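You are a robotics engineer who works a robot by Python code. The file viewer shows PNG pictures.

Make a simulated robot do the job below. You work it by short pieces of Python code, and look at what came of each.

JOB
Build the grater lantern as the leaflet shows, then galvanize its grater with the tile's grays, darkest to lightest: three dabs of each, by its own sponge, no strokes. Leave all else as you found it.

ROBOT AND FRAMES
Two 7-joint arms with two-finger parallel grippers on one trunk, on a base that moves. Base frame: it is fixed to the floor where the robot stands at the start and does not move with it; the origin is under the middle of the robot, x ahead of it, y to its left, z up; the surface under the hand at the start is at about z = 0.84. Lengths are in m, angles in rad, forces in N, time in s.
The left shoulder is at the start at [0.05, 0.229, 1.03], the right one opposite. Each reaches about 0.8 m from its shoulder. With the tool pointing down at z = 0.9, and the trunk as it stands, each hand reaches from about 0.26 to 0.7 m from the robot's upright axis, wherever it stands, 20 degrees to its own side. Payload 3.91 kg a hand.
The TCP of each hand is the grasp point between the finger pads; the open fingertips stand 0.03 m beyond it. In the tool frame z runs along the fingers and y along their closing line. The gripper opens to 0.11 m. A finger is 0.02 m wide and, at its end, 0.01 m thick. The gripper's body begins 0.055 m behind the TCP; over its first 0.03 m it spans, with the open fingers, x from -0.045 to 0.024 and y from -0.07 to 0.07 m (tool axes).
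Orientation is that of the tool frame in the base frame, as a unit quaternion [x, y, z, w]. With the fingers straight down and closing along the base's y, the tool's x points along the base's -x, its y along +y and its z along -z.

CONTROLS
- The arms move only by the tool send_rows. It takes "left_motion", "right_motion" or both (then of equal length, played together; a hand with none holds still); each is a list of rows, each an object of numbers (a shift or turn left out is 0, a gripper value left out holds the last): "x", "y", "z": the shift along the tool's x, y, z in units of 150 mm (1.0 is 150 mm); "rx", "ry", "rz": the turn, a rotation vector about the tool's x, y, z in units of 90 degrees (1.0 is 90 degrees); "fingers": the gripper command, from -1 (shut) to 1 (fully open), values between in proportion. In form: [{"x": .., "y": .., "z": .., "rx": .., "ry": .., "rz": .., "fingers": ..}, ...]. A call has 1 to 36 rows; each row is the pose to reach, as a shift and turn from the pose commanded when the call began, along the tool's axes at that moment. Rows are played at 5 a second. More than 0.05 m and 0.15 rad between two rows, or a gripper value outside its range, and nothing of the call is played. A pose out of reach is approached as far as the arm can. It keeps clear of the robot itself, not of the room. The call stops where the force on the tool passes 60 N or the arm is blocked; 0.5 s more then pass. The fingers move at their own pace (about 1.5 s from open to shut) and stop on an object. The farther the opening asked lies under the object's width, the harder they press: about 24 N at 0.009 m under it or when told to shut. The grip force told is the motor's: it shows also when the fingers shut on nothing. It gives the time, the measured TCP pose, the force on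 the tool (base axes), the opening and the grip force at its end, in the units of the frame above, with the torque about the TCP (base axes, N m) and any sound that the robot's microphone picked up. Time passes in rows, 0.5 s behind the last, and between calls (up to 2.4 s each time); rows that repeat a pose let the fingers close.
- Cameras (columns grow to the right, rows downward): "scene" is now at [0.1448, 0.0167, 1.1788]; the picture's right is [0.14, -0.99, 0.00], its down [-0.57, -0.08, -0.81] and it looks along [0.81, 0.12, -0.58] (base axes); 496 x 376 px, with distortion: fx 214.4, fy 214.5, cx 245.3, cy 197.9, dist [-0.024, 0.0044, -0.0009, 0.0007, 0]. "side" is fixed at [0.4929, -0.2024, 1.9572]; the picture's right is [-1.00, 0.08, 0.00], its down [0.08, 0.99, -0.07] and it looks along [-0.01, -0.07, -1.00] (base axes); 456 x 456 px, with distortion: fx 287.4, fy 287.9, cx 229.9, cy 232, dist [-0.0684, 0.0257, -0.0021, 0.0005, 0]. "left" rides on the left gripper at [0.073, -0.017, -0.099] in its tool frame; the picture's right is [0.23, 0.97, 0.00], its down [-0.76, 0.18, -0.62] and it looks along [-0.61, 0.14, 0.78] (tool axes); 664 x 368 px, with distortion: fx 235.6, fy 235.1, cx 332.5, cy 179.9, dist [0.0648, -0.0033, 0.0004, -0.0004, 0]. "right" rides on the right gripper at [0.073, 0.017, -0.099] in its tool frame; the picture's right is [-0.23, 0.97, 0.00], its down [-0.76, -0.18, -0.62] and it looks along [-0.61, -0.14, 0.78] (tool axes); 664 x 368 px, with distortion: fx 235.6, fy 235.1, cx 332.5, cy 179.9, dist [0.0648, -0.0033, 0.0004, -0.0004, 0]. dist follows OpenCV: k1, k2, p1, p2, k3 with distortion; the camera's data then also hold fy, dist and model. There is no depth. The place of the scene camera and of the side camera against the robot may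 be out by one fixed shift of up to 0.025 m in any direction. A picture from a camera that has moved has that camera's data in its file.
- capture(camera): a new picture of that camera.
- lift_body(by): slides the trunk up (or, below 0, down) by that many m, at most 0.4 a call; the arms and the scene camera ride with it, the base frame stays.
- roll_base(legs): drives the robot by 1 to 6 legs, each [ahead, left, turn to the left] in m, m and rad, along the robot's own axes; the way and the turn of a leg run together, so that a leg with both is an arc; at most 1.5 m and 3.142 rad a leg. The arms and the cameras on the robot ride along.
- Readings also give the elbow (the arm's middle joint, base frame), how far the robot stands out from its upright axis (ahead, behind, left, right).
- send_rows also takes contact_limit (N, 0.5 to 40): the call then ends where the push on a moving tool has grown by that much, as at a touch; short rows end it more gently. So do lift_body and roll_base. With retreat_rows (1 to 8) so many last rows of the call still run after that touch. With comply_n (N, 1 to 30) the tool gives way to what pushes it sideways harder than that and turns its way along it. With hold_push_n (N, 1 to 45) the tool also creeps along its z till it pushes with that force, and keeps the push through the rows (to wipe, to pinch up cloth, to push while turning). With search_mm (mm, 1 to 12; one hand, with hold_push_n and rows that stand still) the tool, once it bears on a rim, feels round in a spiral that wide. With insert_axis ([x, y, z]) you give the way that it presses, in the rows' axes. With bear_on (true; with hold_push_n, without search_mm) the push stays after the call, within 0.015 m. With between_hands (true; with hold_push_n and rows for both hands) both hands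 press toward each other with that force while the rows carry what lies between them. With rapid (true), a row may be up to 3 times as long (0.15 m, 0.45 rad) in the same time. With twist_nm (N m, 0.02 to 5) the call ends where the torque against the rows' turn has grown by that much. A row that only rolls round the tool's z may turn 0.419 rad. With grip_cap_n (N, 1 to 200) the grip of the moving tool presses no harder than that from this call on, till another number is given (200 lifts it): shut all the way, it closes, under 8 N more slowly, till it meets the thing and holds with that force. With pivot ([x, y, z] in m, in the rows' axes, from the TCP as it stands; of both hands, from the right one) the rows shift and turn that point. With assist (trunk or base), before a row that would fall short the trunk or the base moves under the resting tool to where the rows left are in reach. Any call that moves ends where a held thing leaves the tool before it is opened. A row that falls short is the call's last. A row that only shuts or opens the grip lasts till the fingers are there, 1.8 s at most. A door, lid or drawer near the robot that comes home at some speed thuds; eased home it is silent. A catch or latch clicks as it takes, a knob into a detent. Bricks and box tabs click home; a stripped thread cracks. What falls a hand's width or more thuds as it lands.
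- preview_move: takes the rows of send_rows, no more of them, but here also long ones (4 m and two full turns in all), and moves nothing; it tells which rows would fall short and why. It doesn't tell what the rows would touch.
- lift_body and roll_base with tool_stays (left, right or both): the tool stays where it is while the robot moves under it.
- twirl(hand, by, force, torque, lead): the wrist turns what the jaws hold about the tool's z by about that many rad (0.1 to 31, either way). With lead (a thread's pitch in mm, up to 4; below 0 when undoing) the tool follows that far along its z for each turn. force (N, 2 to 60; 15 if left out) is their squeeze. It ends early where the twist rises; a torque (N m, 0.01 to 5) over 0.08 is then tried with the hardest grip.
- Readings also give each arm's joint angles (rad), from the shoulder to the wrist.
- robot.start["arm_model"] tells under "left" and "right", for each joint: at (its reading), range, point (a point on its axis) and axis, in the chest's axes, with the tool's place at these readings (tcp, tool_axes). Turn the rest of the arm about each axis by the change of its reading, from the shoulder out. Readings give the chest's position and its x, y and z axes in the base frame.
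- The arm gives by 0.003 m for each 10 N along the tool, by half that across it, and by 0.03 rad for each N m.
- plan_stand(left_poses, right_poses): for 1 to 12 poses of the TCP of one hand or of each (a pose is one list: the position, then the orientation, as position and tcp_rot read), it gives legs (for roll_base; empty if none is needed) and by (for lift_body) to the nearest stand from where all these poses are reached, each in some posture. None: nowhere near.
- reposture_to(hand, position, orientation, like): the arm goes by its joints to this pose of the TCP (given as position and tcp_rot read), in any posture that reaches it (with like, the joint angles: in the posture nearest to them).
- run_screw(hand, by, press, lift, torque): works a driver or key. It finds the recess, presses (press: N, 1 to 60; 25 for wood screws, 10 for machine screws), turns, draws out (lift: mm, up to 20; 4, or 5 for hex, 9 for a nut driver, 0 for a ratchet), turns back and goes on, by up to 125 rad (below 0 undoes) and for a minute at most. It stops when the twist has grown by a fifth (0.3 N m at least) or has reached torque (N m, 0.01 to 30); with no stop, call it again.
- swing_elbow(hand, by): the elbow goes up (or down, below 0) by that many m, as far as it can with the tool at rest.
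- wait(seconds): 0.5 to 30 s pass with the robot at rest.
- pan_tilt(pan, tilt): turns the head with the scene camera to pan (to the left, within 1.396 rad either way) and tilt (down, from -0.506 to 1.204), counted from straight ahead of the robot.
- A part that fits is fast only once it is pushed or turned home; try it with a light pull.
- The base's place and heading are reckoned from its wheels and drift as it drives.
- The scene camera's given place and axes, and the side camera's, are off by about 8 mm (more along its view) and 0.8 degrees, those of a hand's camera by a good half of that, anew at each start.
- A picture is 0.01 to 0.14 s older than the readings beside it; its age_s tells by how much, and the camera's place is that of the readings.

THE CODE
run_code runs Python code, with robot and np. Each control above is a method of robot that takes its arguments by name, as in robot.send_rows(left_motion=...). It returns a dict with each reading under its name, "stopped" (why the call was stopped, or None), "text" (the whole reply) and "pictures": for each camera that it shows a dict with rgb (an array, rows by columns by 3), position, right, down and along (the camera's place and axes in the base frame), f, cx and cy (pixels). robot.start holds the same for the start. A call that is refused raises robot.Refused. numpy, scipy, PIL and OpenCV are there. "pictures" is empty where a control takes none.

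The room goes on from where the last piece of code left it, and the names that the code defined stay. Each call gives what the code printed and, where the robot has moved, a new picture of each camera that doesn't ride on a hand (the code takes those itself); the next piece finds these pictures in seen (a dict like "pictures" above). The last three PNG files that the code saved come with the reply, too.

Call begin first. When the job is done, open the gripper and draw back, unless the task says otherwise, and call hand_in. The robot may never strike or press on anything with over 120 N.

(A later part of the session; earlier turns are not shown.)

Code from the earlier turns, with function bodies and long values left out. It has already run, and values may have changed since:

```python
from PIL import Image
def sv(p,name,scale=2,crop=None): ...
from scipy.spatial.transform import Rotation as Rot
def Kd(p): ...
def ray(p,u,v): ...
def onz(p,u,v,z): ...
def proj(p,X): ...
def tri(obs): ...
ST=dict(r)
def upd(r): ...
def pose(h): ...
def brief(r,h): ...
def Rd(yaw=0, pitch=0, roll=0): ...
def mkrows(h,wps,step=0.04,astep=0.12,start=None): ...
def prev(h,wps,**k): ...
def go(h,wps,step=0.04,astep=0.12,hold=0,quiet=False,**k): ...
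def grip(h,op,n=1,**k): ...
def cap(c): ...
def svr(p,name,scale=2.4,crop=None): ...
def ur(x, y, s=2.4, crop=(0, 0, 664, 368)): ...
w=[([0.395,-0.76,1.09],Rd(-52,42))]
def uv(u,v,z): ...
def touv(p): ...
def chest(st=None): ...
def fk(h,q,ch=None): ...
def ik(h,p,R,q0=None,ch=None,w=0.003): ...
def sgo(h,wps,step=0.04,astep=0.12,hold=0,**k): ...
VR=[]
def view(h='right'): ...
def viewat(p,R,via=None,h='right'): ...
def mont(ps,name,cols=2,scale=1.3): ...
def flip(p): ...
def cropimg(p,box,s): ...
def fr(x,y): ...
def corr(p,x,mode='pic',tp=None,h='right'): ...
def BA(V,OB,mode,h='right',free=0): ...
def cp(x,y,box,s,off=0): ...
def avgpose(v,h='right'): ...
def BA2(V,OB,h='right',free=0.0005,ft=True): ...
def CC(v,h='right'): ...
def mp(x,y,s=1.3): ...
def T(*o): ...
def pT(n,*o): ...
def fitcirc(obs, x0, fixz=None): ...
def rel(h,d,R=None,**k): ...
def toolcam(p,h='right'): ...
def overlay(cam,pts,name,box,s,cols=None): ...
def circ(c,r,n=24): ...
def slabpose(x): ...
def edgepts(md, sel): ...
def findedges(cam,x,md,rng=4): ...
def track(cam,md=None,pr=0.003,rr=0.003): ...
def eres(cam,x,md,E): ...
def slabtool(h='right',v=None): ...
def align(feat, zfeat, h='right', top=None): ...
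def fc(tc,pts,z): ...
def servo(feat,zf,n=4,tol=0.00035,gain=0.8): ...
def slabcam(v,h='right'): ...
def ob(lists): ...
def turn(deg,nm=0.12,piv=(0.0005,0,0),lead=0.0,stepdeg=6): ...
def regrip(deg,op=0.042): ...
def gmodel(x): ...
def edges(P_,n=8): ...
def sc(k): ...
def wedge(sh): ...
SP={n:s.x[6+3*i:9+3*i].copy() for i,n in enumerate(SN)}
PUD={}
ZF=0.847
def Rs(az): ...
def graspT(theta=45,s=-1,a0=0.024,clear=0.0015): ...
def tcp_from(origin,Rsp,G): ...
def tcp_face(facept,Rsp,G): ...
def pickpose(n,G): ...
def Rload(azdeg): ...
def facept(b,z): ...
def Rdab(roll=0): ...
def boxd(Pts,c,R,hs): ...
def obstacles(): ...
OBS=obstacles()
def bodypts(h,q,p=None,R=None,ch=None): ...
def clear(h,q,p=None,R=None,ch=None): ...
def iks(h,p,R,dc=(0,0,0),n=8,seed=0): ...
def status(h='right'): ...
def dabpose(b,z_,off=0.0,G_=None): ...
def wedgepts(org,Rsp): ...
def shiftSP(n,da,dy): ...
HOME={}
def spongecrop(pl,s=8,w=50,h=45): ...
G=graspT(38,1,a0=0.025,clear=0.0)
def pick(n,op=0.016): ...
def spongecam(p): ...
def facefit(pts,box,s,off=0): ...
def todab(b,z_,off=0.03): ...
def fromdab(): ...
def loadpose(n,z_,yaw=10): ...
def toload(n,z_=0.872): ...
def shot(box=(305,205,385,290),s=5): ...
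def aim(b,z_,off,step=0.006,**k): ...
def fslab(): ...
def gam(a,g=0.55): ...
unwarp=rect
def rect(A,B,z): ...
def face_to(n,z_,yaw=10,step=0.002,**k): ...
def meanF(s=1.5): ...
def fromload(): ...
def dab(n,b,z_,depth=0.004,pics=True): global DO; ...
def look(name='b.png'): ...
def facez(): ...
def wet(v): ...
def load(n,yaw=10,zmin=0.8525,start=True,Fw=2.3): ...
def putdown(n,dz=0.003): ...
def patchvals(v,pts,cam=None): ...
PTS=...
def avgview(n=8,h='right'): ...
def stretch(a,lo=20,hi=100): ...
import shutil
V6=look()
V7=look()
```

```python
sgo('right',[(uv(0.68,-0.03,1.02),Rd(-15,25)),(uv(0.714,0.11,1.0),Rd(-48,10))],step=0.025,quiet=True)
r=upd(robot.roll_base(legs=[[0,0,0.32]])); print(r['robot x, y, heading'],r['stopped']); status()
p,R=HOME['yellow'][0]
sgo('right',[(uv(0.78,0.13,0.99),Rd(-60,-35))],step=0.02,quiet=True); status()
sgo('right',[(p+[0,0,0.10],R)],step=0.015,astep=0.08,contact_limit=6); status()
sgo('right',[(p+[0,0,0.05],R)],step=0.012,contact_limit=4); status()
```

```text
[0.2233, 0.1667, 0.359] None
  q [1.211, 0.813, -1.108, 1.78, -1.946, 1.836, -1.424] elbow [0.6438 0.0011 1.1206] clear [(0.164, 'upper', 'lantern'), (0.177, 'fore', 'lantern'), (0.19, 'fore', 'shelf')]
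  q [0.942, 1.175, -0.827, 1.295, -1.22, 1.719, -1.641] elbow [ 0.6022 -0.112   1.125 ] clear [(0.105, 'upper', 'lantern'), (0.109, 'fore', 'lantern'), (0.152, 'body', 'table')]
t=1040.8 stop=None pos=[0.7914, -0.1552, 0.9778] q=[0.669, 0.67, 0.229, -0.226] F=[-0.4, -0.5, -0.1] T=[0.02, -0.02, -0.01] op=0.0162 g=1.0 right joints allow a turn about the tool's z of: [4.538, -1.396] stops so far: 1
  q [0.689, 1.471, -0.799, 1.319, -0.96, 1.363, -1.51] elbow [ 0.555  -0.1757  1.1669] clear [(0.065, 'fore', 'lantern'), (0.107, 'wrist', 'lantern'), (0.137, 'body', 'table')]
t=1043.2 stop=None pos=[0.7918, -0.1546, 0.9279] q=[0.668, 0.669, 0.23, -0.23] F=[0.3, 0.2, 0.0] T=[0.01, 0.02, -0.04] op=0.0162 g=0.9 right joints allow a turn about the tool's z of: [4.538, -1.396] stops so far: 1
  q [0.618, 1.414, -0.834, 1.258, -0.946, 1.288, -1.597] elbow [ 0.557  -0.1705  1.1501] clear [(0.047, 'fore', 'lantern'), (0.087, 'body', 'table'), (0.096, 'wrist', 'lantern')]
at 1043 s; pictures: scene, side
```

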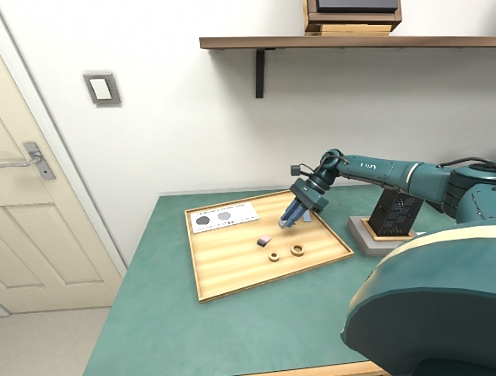

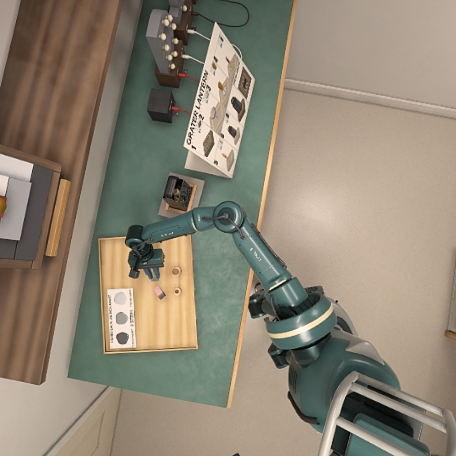

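```python
sgo('right',[(p+[0,0,0.010],R)],step=0.008,contact_limit=3); status()
putdown('yellow')
c=CC(VR[-1]); overlay(c,[wedgepts(np.r_[SP['yellow'][:2],ZF],Rs(SP['yellow'][2]))],'b.png',(280,150,400,290),6)
```

```text
t=1045.3 stop=None pos=[0.7891, -0.1572, 0.8869] q=[0.67, 0.667, 0.231, -0.229] F=[0.1, 0.6, 0.1] T=[-0.02, 0.0, -0.01] op=0.0162 g=1.0 right joints allow a turn about the tool's z of: [4.712, -1.396] stops so far: 1
  q [0.562, 1.361, -0.853, 1.203, -0.937, 1.229, -1.665] elbow [ 0.562  -0.1638  1.133 ] clear [(0.043, 'fore', 'lantern'), (0.046, 'body', 'table'), (0.089, 'wrist', 'table')]
t=1046.9 stop=None pos=[0.7917, -0.1563, 0.8788] q=[0.668, 0.669, 0.231, -0.23] F=[-0.2, 0.0, 0.7] T=[0.0, 0.03, 0.01] op=0.0162 g=1.2 right joints allow a turn about the tool's z of: [4.712, -1.396] stops so far: 1
off [ 0.0007 -0.0002  0.0015]
t=1049.0 stop=None pos=[0.7916, -0.1562, 0.879] q=[0.668, 0.669, 0.231, -0.23] F=[0.5, -0.2, 0.0] T=[0.01, 0.0, -0.01] op=0.0383 g=0.1 right joints allow a turn about the tool's z of: [4.712, -1.396] stops so far: 1
t=1051.6 stop=None pos=[0.7929, -0.1564, 0.9199] q=[0.668, 0.669, 0.232, -0.229] F=[-0.9, 0.8, -0.2] T=[-0.02, -0.05, 0.0] op=0.0383 g=0.2 right joints allow a turn about the tool's z of: [4.538, -1.396] stops so far: 1
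at 1052 s; pictures: scene, side, a.png, b.png
```

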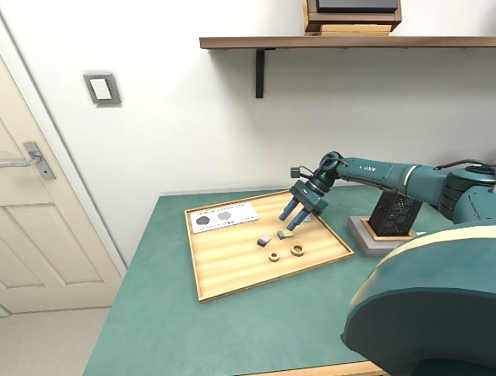

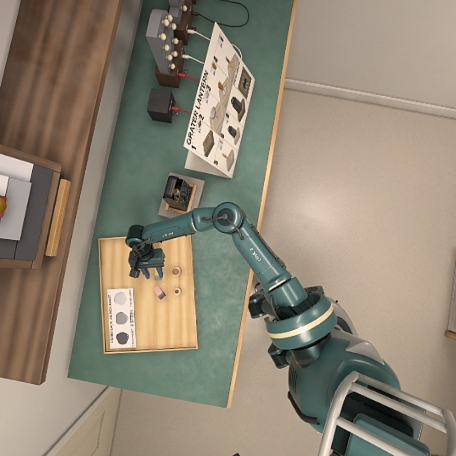

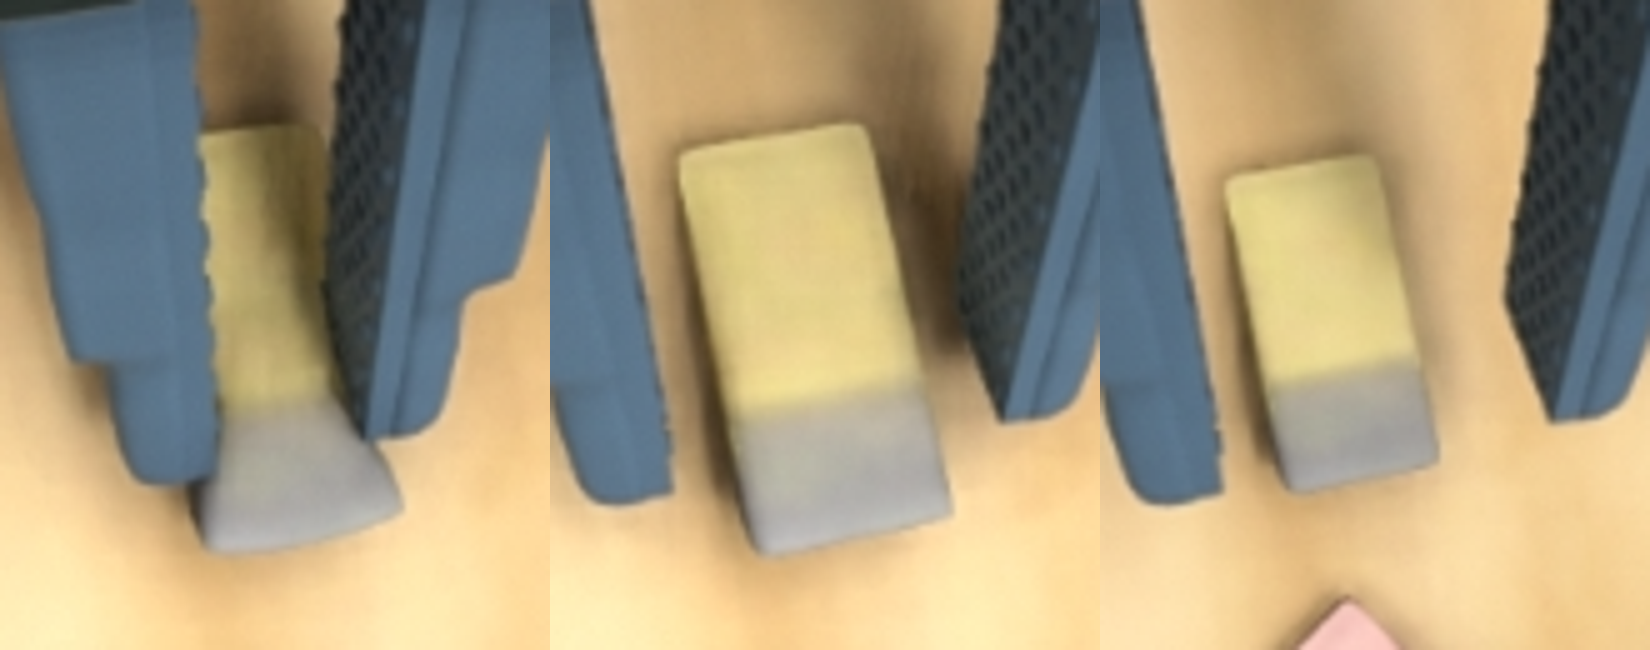

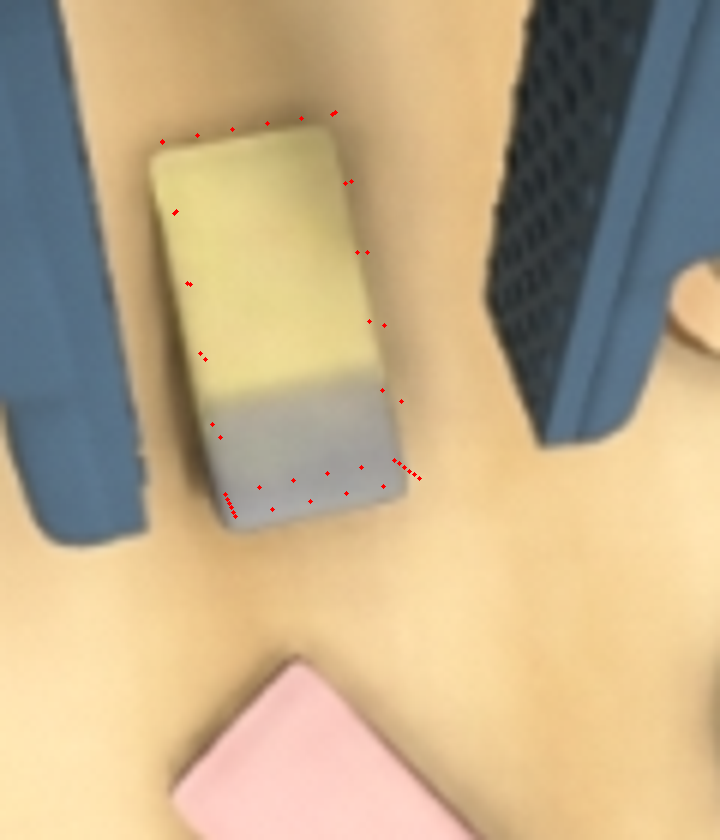

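```python
p0,R0=pose('right')
sgo('right',[(p0+[0,0,0.07],R0)],step=0.015,quiet=True); status()
p,R=pickpose('blue',G); print(touv(p))
W=[(uv(0.78,0.05,1.03),Rd(-120,-10)),(uv(0.81,0.0,1.02),Rd(-170,-25)),(p+[0,0,0.09],R),(p,R)]
print(robot.preview_move(right_motion=mkrows('right',W,0.04,0.14))['text'])
```

```text
q [0.689, 1.471, -0.764, 1.314, -0.965, 1.398, -1.494] elbow [ 0.5536 -0.1767  1.1667] clear [(0.069, 'fore', 'lantern'), (0.11, 'wrist', 'lantern'), (0.14, 'body', 'lantern')]
[ 0.8737 -0.0408  0.8768]
every row is in reach
at 1054 s; pictures: scene, side
```

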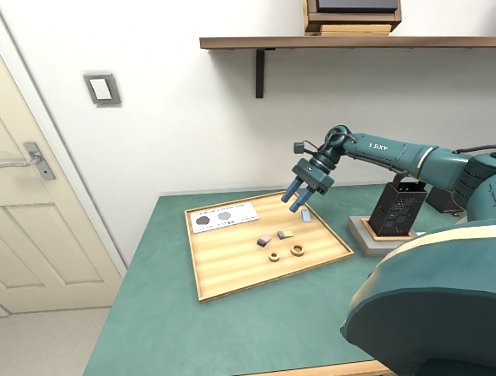

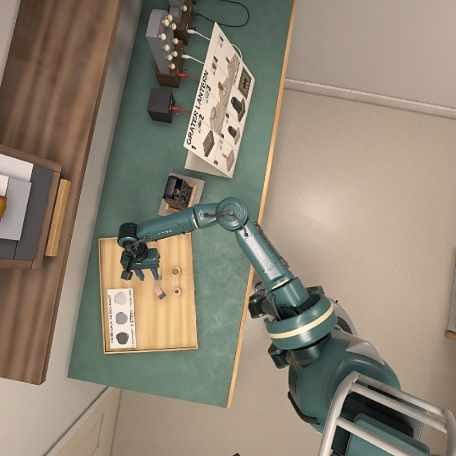

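```python
c,Rc=chest(); print(c,Rc)
for name,ch in (('A',(c,Rc)),('B',(c,Rot.from_euler('z',-0.32)*Rc if isinstance(Rc,Rot) else Rot.from_euler('z',-0.32).as_matrix()@Rc))):
    q=np.array(ST['right_joint angles'])
    for pw,Rw in W:
        q,e=ik('right',pw,Rw,q,ch)
        print(name,np.round(q,2),round(e,4),touv(fk('right',q,ch)[2][3]),clear('right',q,ch=ch))
```

```text
[0.2236 0.1672 1.192 ] Rotation.from_matrix(array([[ 0.9362, -0.3513,  0.    ],
                            [ 0.3513,  0.9362,  0.    ],
                            [ 0.    ,  0.    ,  1.    ]]))
A [ 0.81  1.52 -0.7   1.73 -1.5   1.53 -0.49] 0.0001 [ 0.5481 -0.181   1.1839] [(0.111, 'fore', 'shelf'), (0.115, 'wrist', 'shelf'), (0.138, 'fore', 'lantern')]
A [ 0.8   1.78 -0.93  1.85 -1.6   1.    0.35] 0.0001 [ 0.4989 -0.2117  1.2352] [(0.118, 'body', 'lantern'), (0.139, 'fore', 'lantern'), (0.148, 'wrist', 'lantern')]
A [ 0.74  1.66 -1.04  1.73 -2.17  0.87  1.1 ] 0.0001 [ 0.5248 -0.1987  1.2056] [(0.098, 'fore', 'lantern'), (0.101, 'body', 'lantern'), (0.121, 'body', 'slab')]
A [ 0.63  1.53 -1.14  1.62 -2.37  0.71  1.28] 0.0 [ 0.5437 -0.184   1.1718] [(0.035, 'body', 'table'), (0.062, 'body', 'slab'), (0.076, 'fore', 'lantern')]
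B [ 1.25  0.91 -1.01  1.45 -1.71  1.7  -0.54] 0.0001 [ 0.5422 -0.1609  1.139 ] [(0.111, 'fore', 'shelf'), (0.115, 'wrist', 'shelf'), (0.129, 'fore', 'lantern')]
B [ 1.08  1.1  -0.91  1.62 -1.9   1.37  0.28] 0.0001 [ 0.5004 -0.2081  1.1299] [(0.115, 'fore', 'lantern'), (0.117, 'body', 'lantern'), (0.148, 'wrist', 'lantern')]
B [ 0.95  1.02 -0.92  1.49 -2.35  1.16  0.81] 0.0001 [ 0.5048 -0.1926  1.0996] [(0.087, 'fore', 'lantern'), (0.101, 'body', 'lantern'), (0.12, 'body', 'slab')]
B [ 0.82  0.95 -0.96  1.36 -2.45  0.97  0.87] 0.0 [ 0.5003 -0.1805  1.0687] [(0.035, 'body', 'table'), (0.062, 'body', 'slab'), (0.079, 'wrist', 'table')]
at 1054 s; pictures: none, as the robot has not moved
```

```python
sgo('right',W[:2],step=0.025,astep=0.1); status()
sgo('right',[W[2]],step=0.015,astep=0.08,contact_limit=6); status()
sgo('right',[(p+[0,0,0.03],R)],step=0.01,contact_limit=4); status()
pp=view(); c=CC(VR[-1]); overlay(c,[wedgepts(np.r_[SP['blue'][:2],ZF],Rs(SP['blue'][2]))],'b.png',(280,150,400,290),6); svr(pp,'a.png',2)
```

```text
t=1057.5 stop=None pos=[0.7849, -0.1957, 1.0183] q=[0.972, 0.082, 0.217, -0.024] F=[-0.6, -0.1, 0.1] T=[0.02, -0.03, 0.03] op=0.0383 g=0.0 right joints allow a turn about the tool's z of: [2.618, -3.316] stops so far: 1
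  q [0.714, 1.798, -0.862, 1.852, -1.581, 0.976, 0.353] elbow [ 0.4977 -0.209   1.2405] clear [(0.116, 'body', 'lantern'), (0.138, 'fore', 'lantern'), (0.146, 'wrist', 'lantern')]
t=1061.6 stop=None pos=[0.839, -0.2517, 0.9685] q=[0.932, -0.154, 0.321, 0.058] F=[0.3, -0.8, -0.2] T=[-0.01, -0.02, -0.03] op=0.0383 g=0.1 right joints allow a turn about the tool's z of: [1.92, -4.014] stops so far: 1
  q [0.634, 1.656, -0.929, 1.73, -2.161, 0.869, 1.086] elbow [ 0.5265 -0.2009  1.2025] clear [(0.098, 'fore', 'lantern'), (0.101, 'body', 'lantern'), (0.122, 'body', 'slab')]
t=1064.5 stop=None pos=[0.8376, -0.2502, 0.9056] q=[0.932, -0.161, 0.32, 0.055] F=[-0.5, -0.5, 0.1] T=[-0.02, -0.03, -0.03] op=0.0383 g=0.1 right joints allow a turn about the tool's z of: [1.745, -4.189] stops so far: 1
  q [0.56, 1.574, -0.998, 1.669, -2.306, 0.764, 1.223] elbow [ 0.5378 -0.1906  1.1822] clear [(0.064, 'body', 'table'), (0.075, 'body', 'slab'), (0.079, 'fore', 'lantern')]
at 1065 s; pictures: scene, side, b.png, a.png
```

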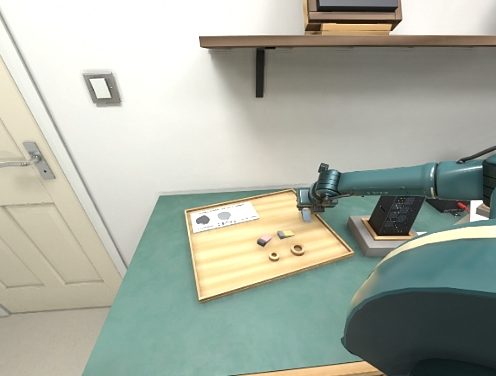

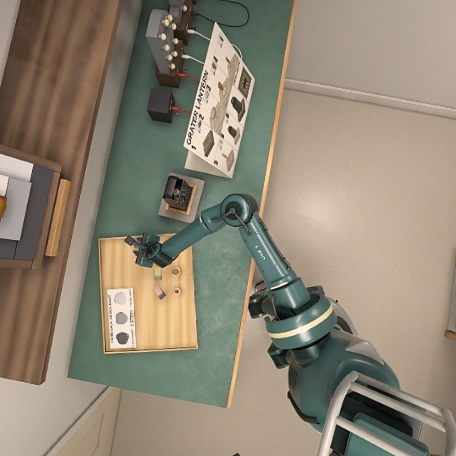

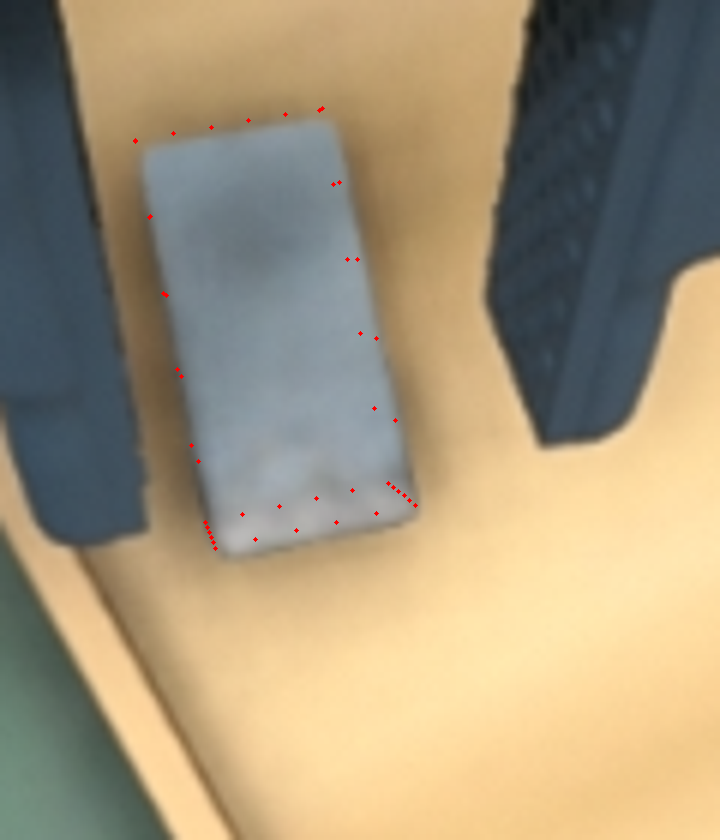

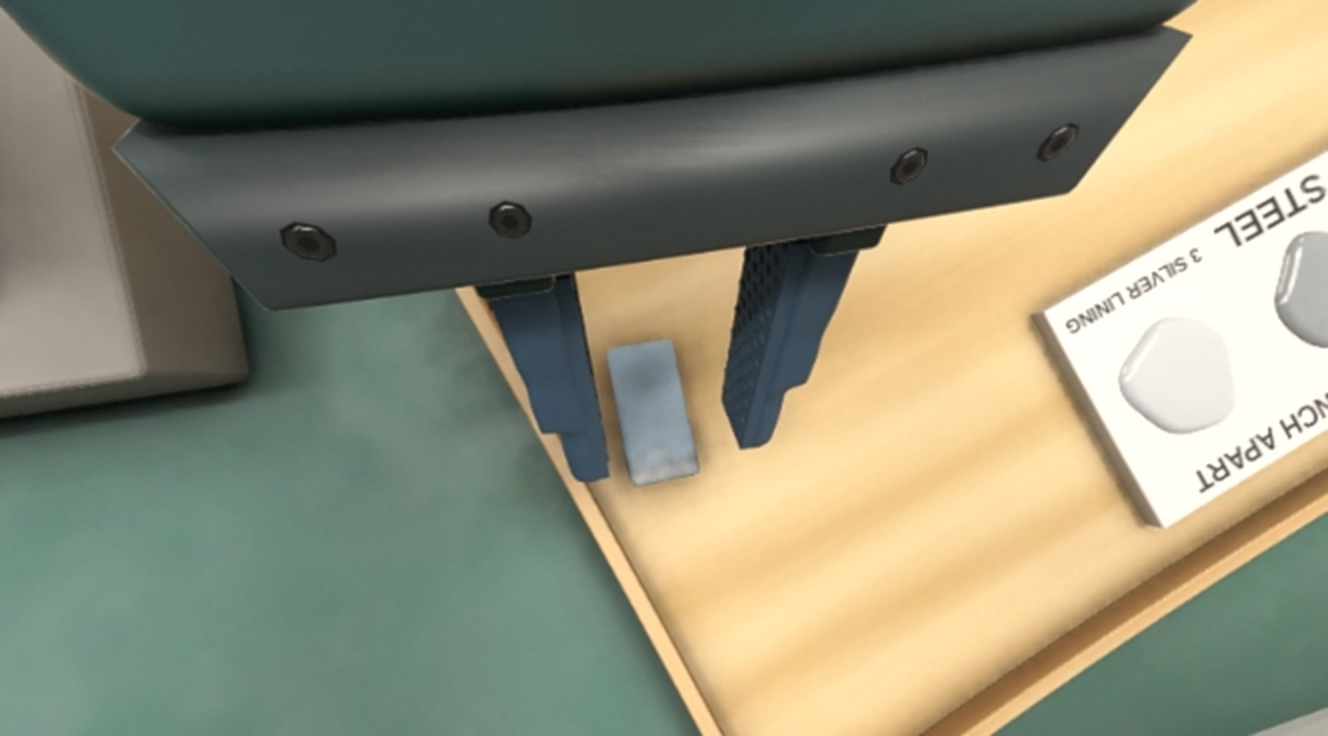

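```python
Rb=Rs(SP['blue'][2]); ob=np.r_[SP['blue'][:2],ZF]
for zr in (0.857,0.862,0.867):
    for (x,y) in [(293.3,242.5),(320,290),(237,148),(350,352)]:
        P=onz(c,*fr(x,y),zr) if True else None
        print(zr,(x,y),np.round(Rb.inv().apply(P-ob),4))
print(OBS)
```

```text
0.857 (293.3, 242.5) [ 0.0476 -0.0269  0.01  ]
0.857 (320, 290) [ 0.0839 -0.0146  0.01  ]
0.857 (237, 148) [-0.0235 -0.0522  0.01  ]
0.857 (350, 352) [ 0.1298 -0.0016  0.01  ]
0.862 (293.3, 242.5) [ 0.0467 -0.0266  0.015 ]
0.862 (320, 290) [ 0.0819 -0.0147  0.015 ]
0.862 (237, 148) [-0.0223 -0.0512  0.015 ]
0.862 (350, 352) [ 0.1264 -0.0021  0.015 ]
0.867 (293.3, 242.5) [ 0.0457 -0.0264  0.02  ]
0.867 (320, 290) [ 0.0798 -0.0148  0.02  ]
0.867 (237, 148) [-0.0212 -0.0502  0.02  ]
0.867 (350, 352) [ 0.1229 -0.0026  0.02  ]
{'lantern': (array([ 0.6769, -0.4224,  0.975 ]), Rotation.from_matrix(array([[ 0.9424,  0.3345,  0.    ],
                            [-0.3345,  0.9424, -0.    ],
                            [-0.    ,  0.    ,  1.    ]])), array([0.033, 0.044, 0.097])), 'slab': (array([ 0.6769, -0.4224,  0.865 ]), Rotation.from_matrix(array([[ 0.9424,  0.3345,  0.    ],
                            [-0.3345,  0.9424, -0.    ],
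                            [-0.    ,  0.    ,  1.    ]])), array([0.07 , 0.085, 0.026])), 'leaflet': (array([ 0.4814, -0.7113,  0.977 ]), Rotation.from_matrix(array([[ 0.8639,  0.3024,  0.4028],
                            [-0.274 ,  0.9532, -0.1278],
                            [-0.4226,  0.    ,  0.9063]])), array([0.005, 0.216, 0.152])), 'leafback': (array([ 0.5729, -0.7404,  0.977 ]), Rotation.from_matrix(array([[ 0.9532,  0.3024,  0.    ],
                            [-0.3024,  0.9532, -0.    ],
                            [-0.    ,  0.    ,  1.    ]])), array([0.035, 0.216, 0.137])), 'table': (array([ 0.6795, -0.5817,  0.807 ]), Rotation.from_matrix(array([[ 0.9703,  0.2419,  0.    ],
                            [-0.2419,  0.9703, -0.    ],
                            [-0.    ,  0.    ,  1.    ]])), array([0.355, 0.93 , 0.05 ])), 'wall': (array([ 1.1255, -0.2806,  1.2   ]), Rotation.from_matrix(array([[ 0.9703,  0.2419,  0.    ],
                            [-0.2419,  0.9703, -0.    ],
                            [-0.    ,  0.    ,  1.    ]])), array([0.1, 2. , 1. ])), 'shelf': (array([ 0.8347, -0.6204,  1.36  ]), Rotation.from_matrix(array([[ 0.9703,  0.2419,  0.    ],
                            [-0.2419,  0.9703, -0.    ],
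                            [-0.    ,  0.    ,  1.    ]])), array([0.1  , 0.66 , 0.012]))}
at 1065 s; pictures: none, as the robot has not moved
```

```python
shiftSP('blue',0.001,-0.0007)
grip('right',0.0305,n=2)
p,R=pickpose('blue',G)
sgo('right',[(p+[0,0,0.02],R)],step=0.004,contact_limit=3,hold=2)
pp=view(); c=CC(VR[-1]); t,Rt=pose('right'); print('off',Rb.inv().apply(t-p))
Gm=np.array([[a,y,0.0] for a in (0.025,0.041) for y in (-0.025,-0.015,0.015,0.025)]); Gm[4:,2]=0.012
overlay(c,[wedgepts(np.r_[SP['blue'][:2],ZF],Rs(SP['blue'][2])),np.r_[SP['blue'][:2],ZF]+Rb.apply(Gm)],'b.png',(270,150,400,290),6)
```

```text
t=1066.2 stop=None pos=[0.8377, -0.25, 0.9059] q=[0.932, -0.161, 0.32, 0.055] F=[0.4, 0.1, 0.5] T=[0.0, -0.03, -0.02] op=0.0301 g=0.0 right joints allow a turn about the tool's z of: [1.745, -4.189] stops so far: 1
t=1067.4 stop=None pos=[0.8389, -0.2507, 0.898] q=[0.932, -0.161, 0.32, 0.055] F=[-0.9, -0.6, 0.0] T=[-0.01, 0.01, -0.01] op=0.0301 g=0.1 right joints allow a turn about the tool's z of: [1.745, -4.189] stops so far: 1
off [-0.0002 -0.0002  0.0214]
at 1068 s; pictures: scene, side, b.png
```

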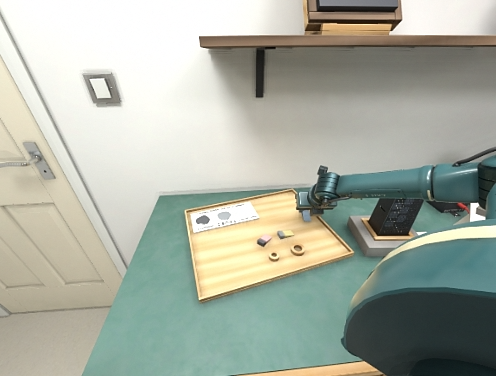

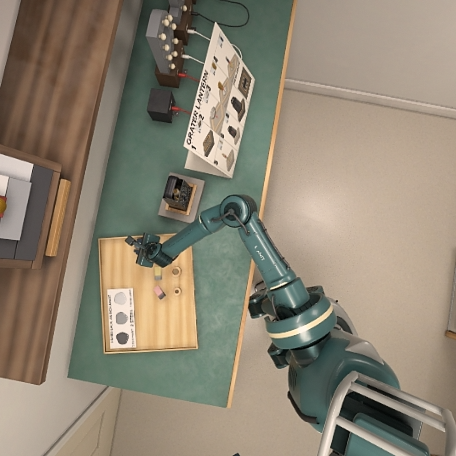

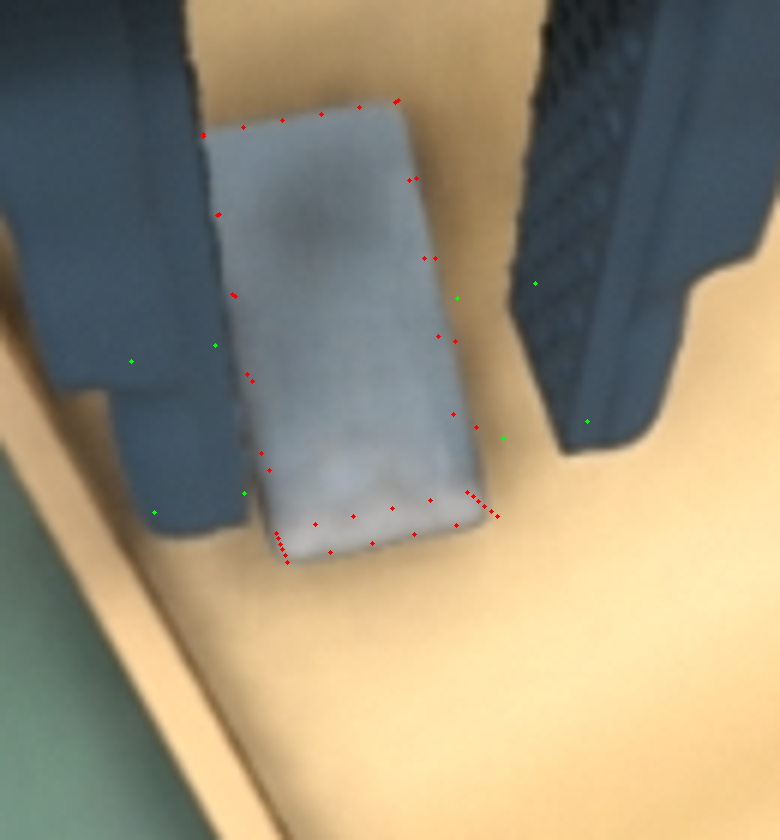

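```python
shiftSP('blue',-0.0002,0.0004)
def pick(n,op=0.016):
    p,R=pickpose(n,G)
    sgo('right',[(p+[0,0,0.018],R),(p+[0,0,0.005],R)],step=0.003,astep=0.05,contact_limit=3)
    assert ST['stopped'] is None
    r=rel('right',[0,0,-0.010],step=0.0007,contact_limit=2.5)
    print('touch at',pose('right')[0]-p)
    A=cropimg(view(),(280,140,390,270),5)
    assert abs((pose('right')[0]-p)[2])<0.002
    rows=[dict(fingers=o/0.055-1) for o in np.r_[np.linspace(0.0265,op,4),op,op]]
    r=upd(robot.send_rows(right_motion=rows,grip_cap_n=10)); brief(r,'right')
    pp=view(); HOME[n]=(pose('right'),pp); B=cropimg(pp,(280,140,390,270),5)
    rel('right',[0,0,0.035],step=0.004)
    pp=view(); brief(ST,'right')
    Image.fromarray(np.hstack([A,B,cropimg(pp,(280,140,390,270),5)])).save('a.png')
pick('blue'); status()
Image.fromarray(np.hstack([cropimg(HOME['yellow'][1],(280,140,390,270),5),cropimg(HOME['blue'][1],(280,140,390,270),5)])).save('b.png')
```

```text
t=1069.7 stop=None pos=[0.8388, -0.2511, 0.8807] q=[0.933, -0.155, 0.321, 0.053] F=[-0.1, -1.2, 1.1] T=[0.02, 0.0, -0.01] op=0.0301 g=0.1 right joints allow a turn about the tool's z of: [1.745, -4.189] stops so far: 1
t=1072.1 stop=stopped in row 10 (right hand): the force on the tool changed by as much as was asked; the commanded pose now lies on the row's line, as far along as the tool got pos=[0.8391, -0.2506, 0.878] q=[0.933, -0.155, 0.321, 0.054] F=[0.4, -0.2, 0.1] T=[0.02, -0.02, 0.01] op=0.0301 g=0.2 right joints allow a turn about the tool's z of: [1.745, -4.189] stops so far: 1 stopped in row 10 (right hand): the force on the tool changed by as much as was asked; the commanded pose now lies on the row's line, as far along as the tool got
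touch at [0.0003 0.0004 0.0012]
t=1074.2 stop=None pos=[0.8375, -0.251, 0.8782] q=[0.933, -0.156, 0.321, 0.053] F=[-0.1, 0.4, 0.1] T=[0.05, -0.02, 0.0] op=0.0165 g=1.7 right joints allow a turn about the tool's z of: [1.745, -4.189] stops so far: 1
t=1076.8 stop=None pos=[0.84, -0.2517, 0.913] q=[0.933, -0.156, 0.321, 0.053] F=[0.3, -0.5, 0.3] T=[-0.04, -0.01, -0.02] op=0.0164 g=1.4 right joints allow a turn about the tool's z of: [1.745, -4.189] stops so far: 1
t=1077.3 stop=None pos=[0.84, -0.2518, 0.9127] q=[0.933, -0.156, 0.321, 0.053] F=[-0.2, 0.3, 0.2] T=[0.0, -0.01, 0.03] op=0.0164 g=1.1 stops so far: 1
  q [0.559, 1.583, -0.983, 1.667, -2.281, 0.764, 1.194] elbow [ 0.5385 -0.1922  1.1863] clear [(0.071, 'body', 'table'), (0.078, 'body', 'slab'), (0.079, 'fore', 'lantern')]
at 1077 s; pictures: scene, side, a.png, b.png
```

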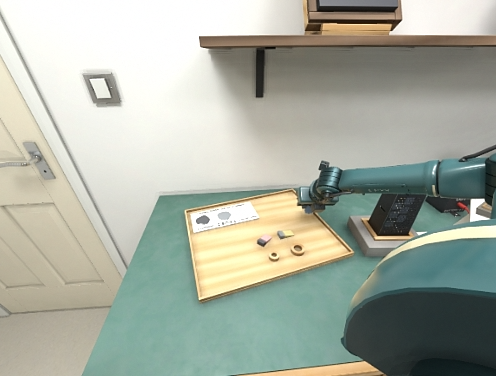

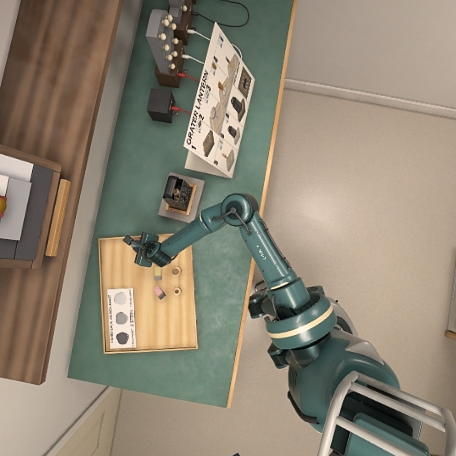

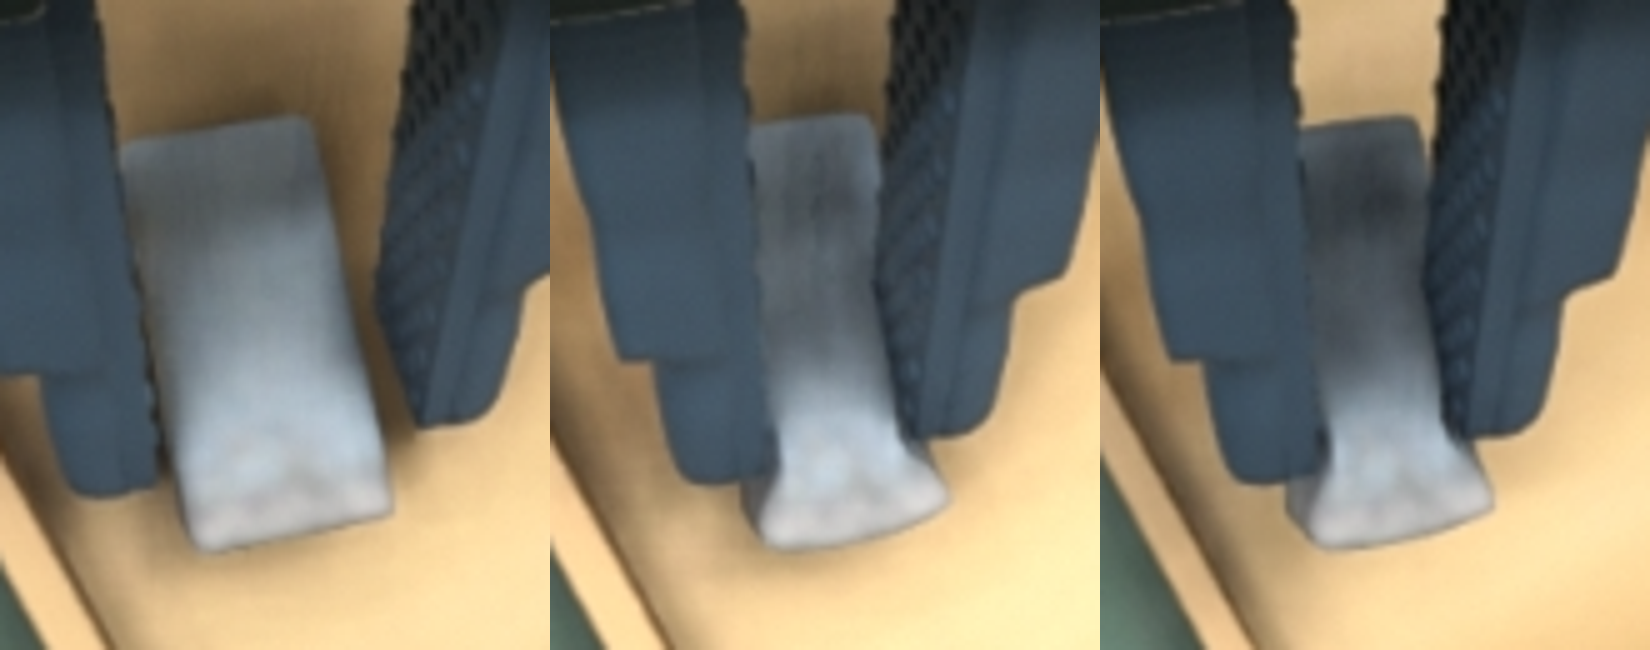

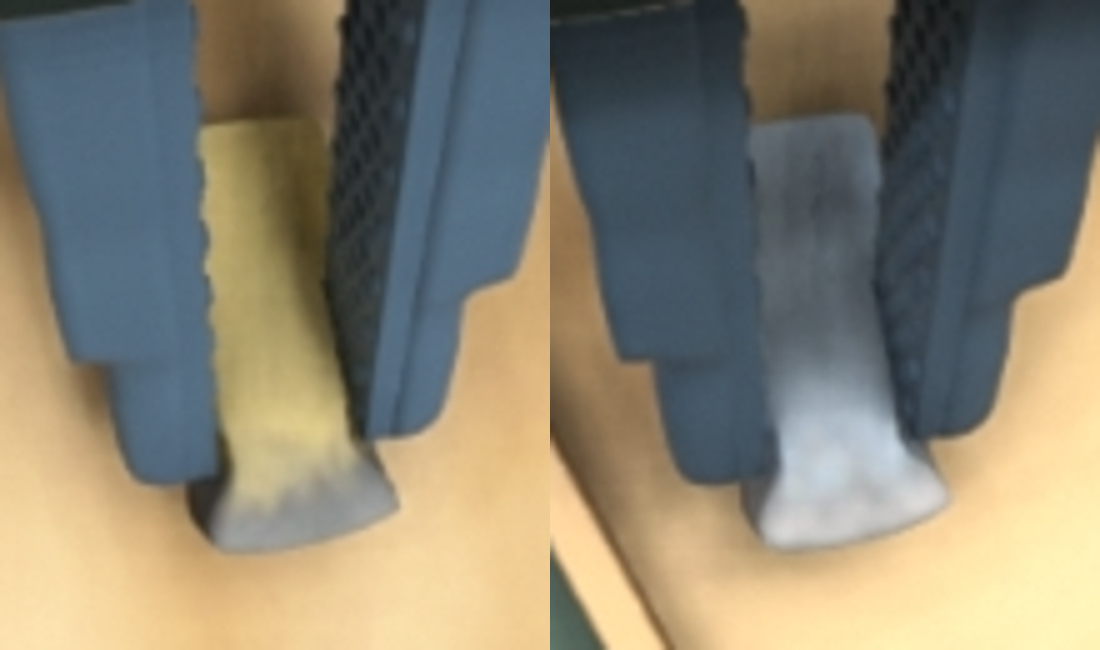

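```python
p,R=pickpose('blue',G)
sgo('right',[(p+[0,0,0.09],R),W[1],W[0]],step=0.025,astep=0.1,quiet=True)
sgo('right',[(uv(0.75,0.16,1.02),Rd(-70,0)),(uv(0.72,0.28,1.0),Rd(-30,10))],step=0.025); status()
r=upd(robot.roll_base(legs=[[0,0,-0.32]])); print(r['robot x, y, heading'],r['stopped']); status()
p,R=loadpose('blue',0.872,-25)
sgo('right',[(uv(0.76,0.16,1.01),Rd(-20,20)),(p+[0,0,0.06],R)],step=0.025,quiet=True); status()
sgo('right',[(p,R)],step=0.012,contact_limit=4); status()
A=shot((280,180,410,310),5); svr(VR[-1][0],'b.png',2)
c=CC(VR[-1]); th=np.linspace(0,2*np.pi,24)
overlay(c,[np.c_[PUD['blue'][0]+0.012*np.cos(th),PUD['blue'][1]+0.012*np.sin(th),np.full(24,0.857)]],'a.png',(280,180,410,310),6); print(wet(VR[-1]), 'cam',touv(c['position']))
```

```text
t=1084.8 stop=None pos=[0.765, 0.0969, 1.0012] q=[0.258, 0.963, -0.019, 0.082] F=[0.4, 0.1, 0.2] T=[-0.02, 0.01, 0.01] op=0.0164 g=1.4 right joints allow a turn about the tool's z of: [4.363, -1.571] stops so far: 1
  q [1.223, 0.831, -1.122, 1.789, -1.932, 1.822, -1.417] elbow [ 0.6458 -0.0042  1.1231] clear [(0.159, 'upper', 'lantern'), (0.172, 'fore', 'lantern'), (0.189, 'fore', 'shelf')]
[0.2217, 0.1644, 0.038] None
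  q [1.223, 0.831, -1.122, 1.791, -1.932, 1.824, -1.414] elbow [ 0.5529 -0.1388  1.1249] clear [(0.134, 'upper', 'lantern'), (0.147, 'fore', 'lantern'), (0.191, 'fore', 'shelf')]
  q [1.271, 0.496, -1.414, 1.232, -2.719, 1.234, -1.742] elbow [ 0.5872 -0.042   1.1125] clear [(0.085, 'cam', 'table'), (0.124, 'body', 'table'), (0.146, 'wrist', 'table')]
t=1092.0 stop=None pos=[0.9223, -0.0507, 0.9044] q=[0.196, 0.878, -0.094, 0.425] F=[-0.7, 0.7, 0.5] T=[0.01, 0.02, 0.0] op=0.0164 g=1.5 right joints allow a turn about the tool's z of: [4.712, -1.745] stops so far: 1
  q [1.265, 0.456, -1.595, 1.126, -2.702, 1.101, -1.602] elbow [ 0.5836 -0.0259  1.1071] clear [(0.025, 'cam', 'table'), (0.063, 'body', 'table'), (0.085, 'wrist', 'table')]
face [0.9284 0.1695 0.87  ] F [0.1, -0.3, 0.6] g 1.5 []
(array([88., 91., 92.]), np.float64(0.96), np.float64(1.006)) cam [0.7937 0.2151 0.9046]
at 1093 s; pictures: scene, side, b.png, a.png
```

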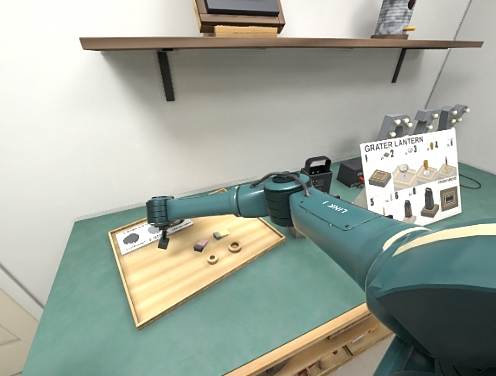

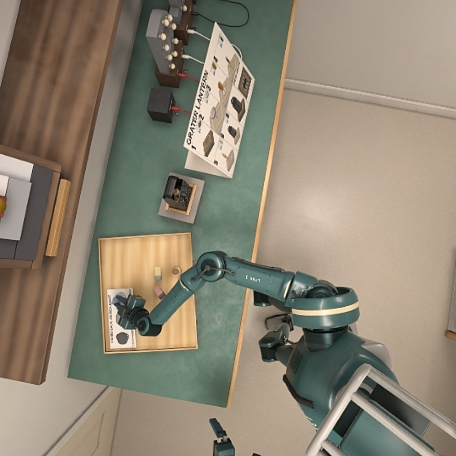

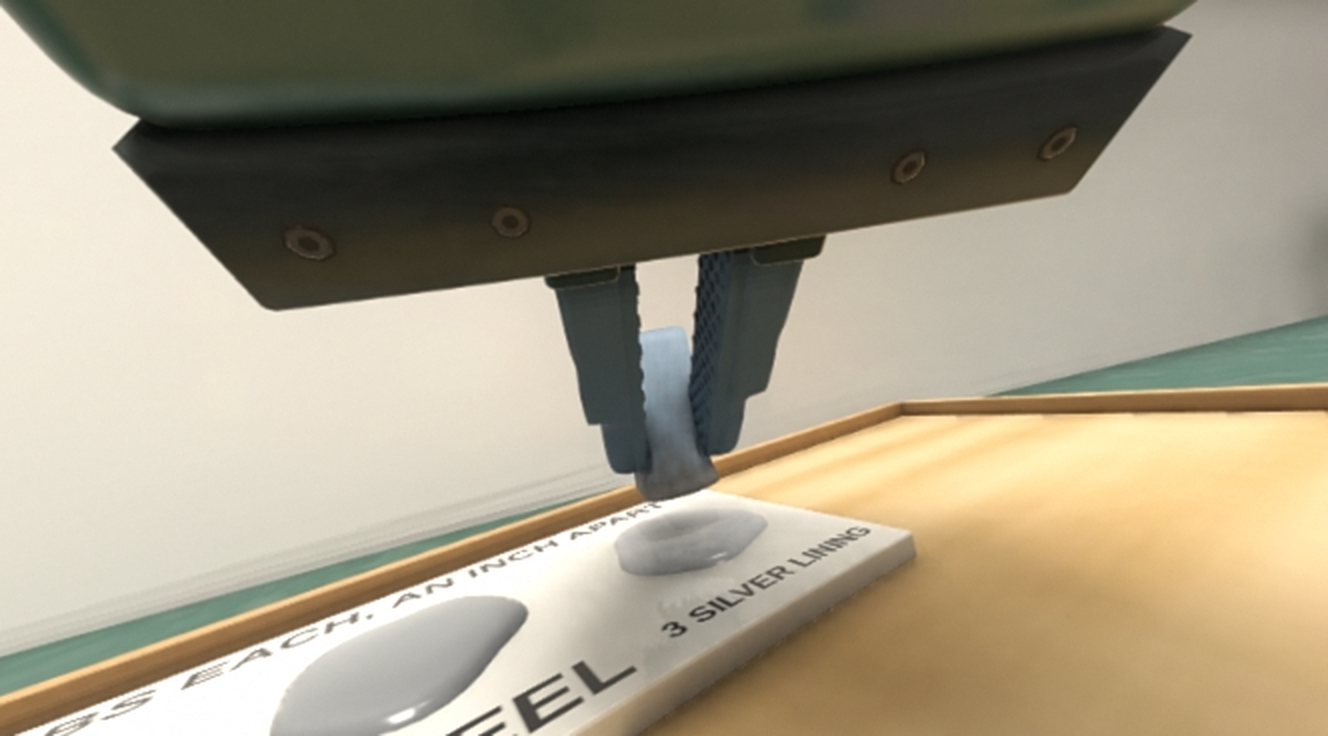

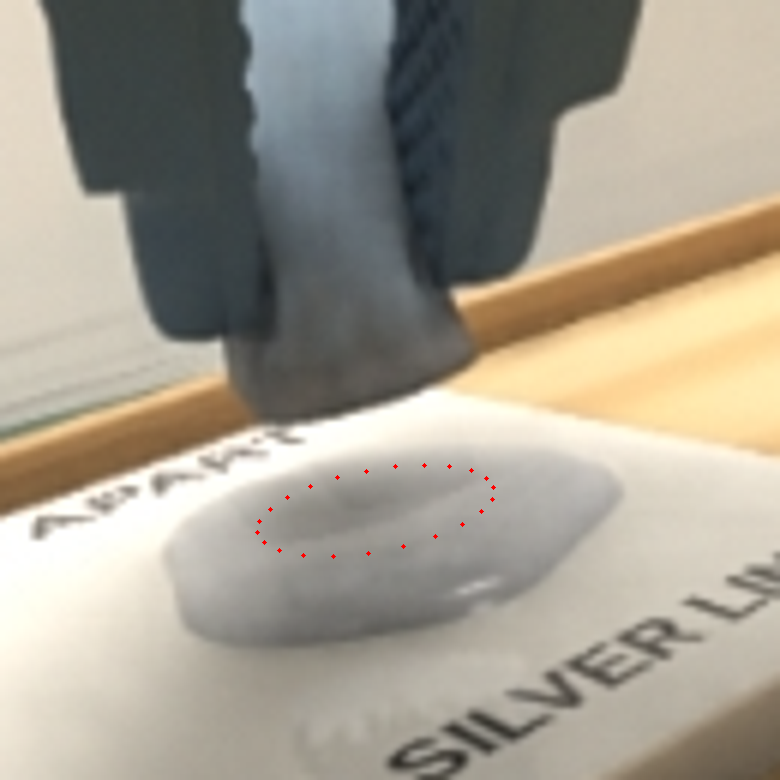

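```python
PUD['blue']=np.array(PUD['blue'],float); PUD['blue'][:2]+=Rs(np.radians(-25)).apply([-0.003,-0.002,0])[:2]
load('blue',-25,zmin=0.8525,start=False,Fw=2.2); brief(ST,'right')
```

```text
face [0.9284 0.1694 0.8701] F [0.7, 0.2, 0.1] g 0.7 []
before (array([88., 91., 92.]), np.float64(0.963), np.float64(1.008))
z 0.8552 F [-0.24 -0.14  1.51]
z 0.8536 F [-0.24 -0.33  2.9 ]
face [0.9252 0.1683 0.8536] F [0.4, 0.3, 2.6] g 1.4 []
face [0.9253 0.1685 0.8715] F [0.7, 0.1, 0.1] g 1.0 []
after (array([93., 90., 85.]), np.float64(1.036), np.float64(0.947))
t=1102.4 stop=None pos=[0.9186, -0.0513, 0.9055] q=[0.191, 0.878, -0.093, 0.429] F=[0.7, 0.1, 0.1] T=[-0.01, -0.01, 0.03] op=0.0164 g=1.0 stops so far: 1
at 1102 s; pictures: scene, side, c.png
```

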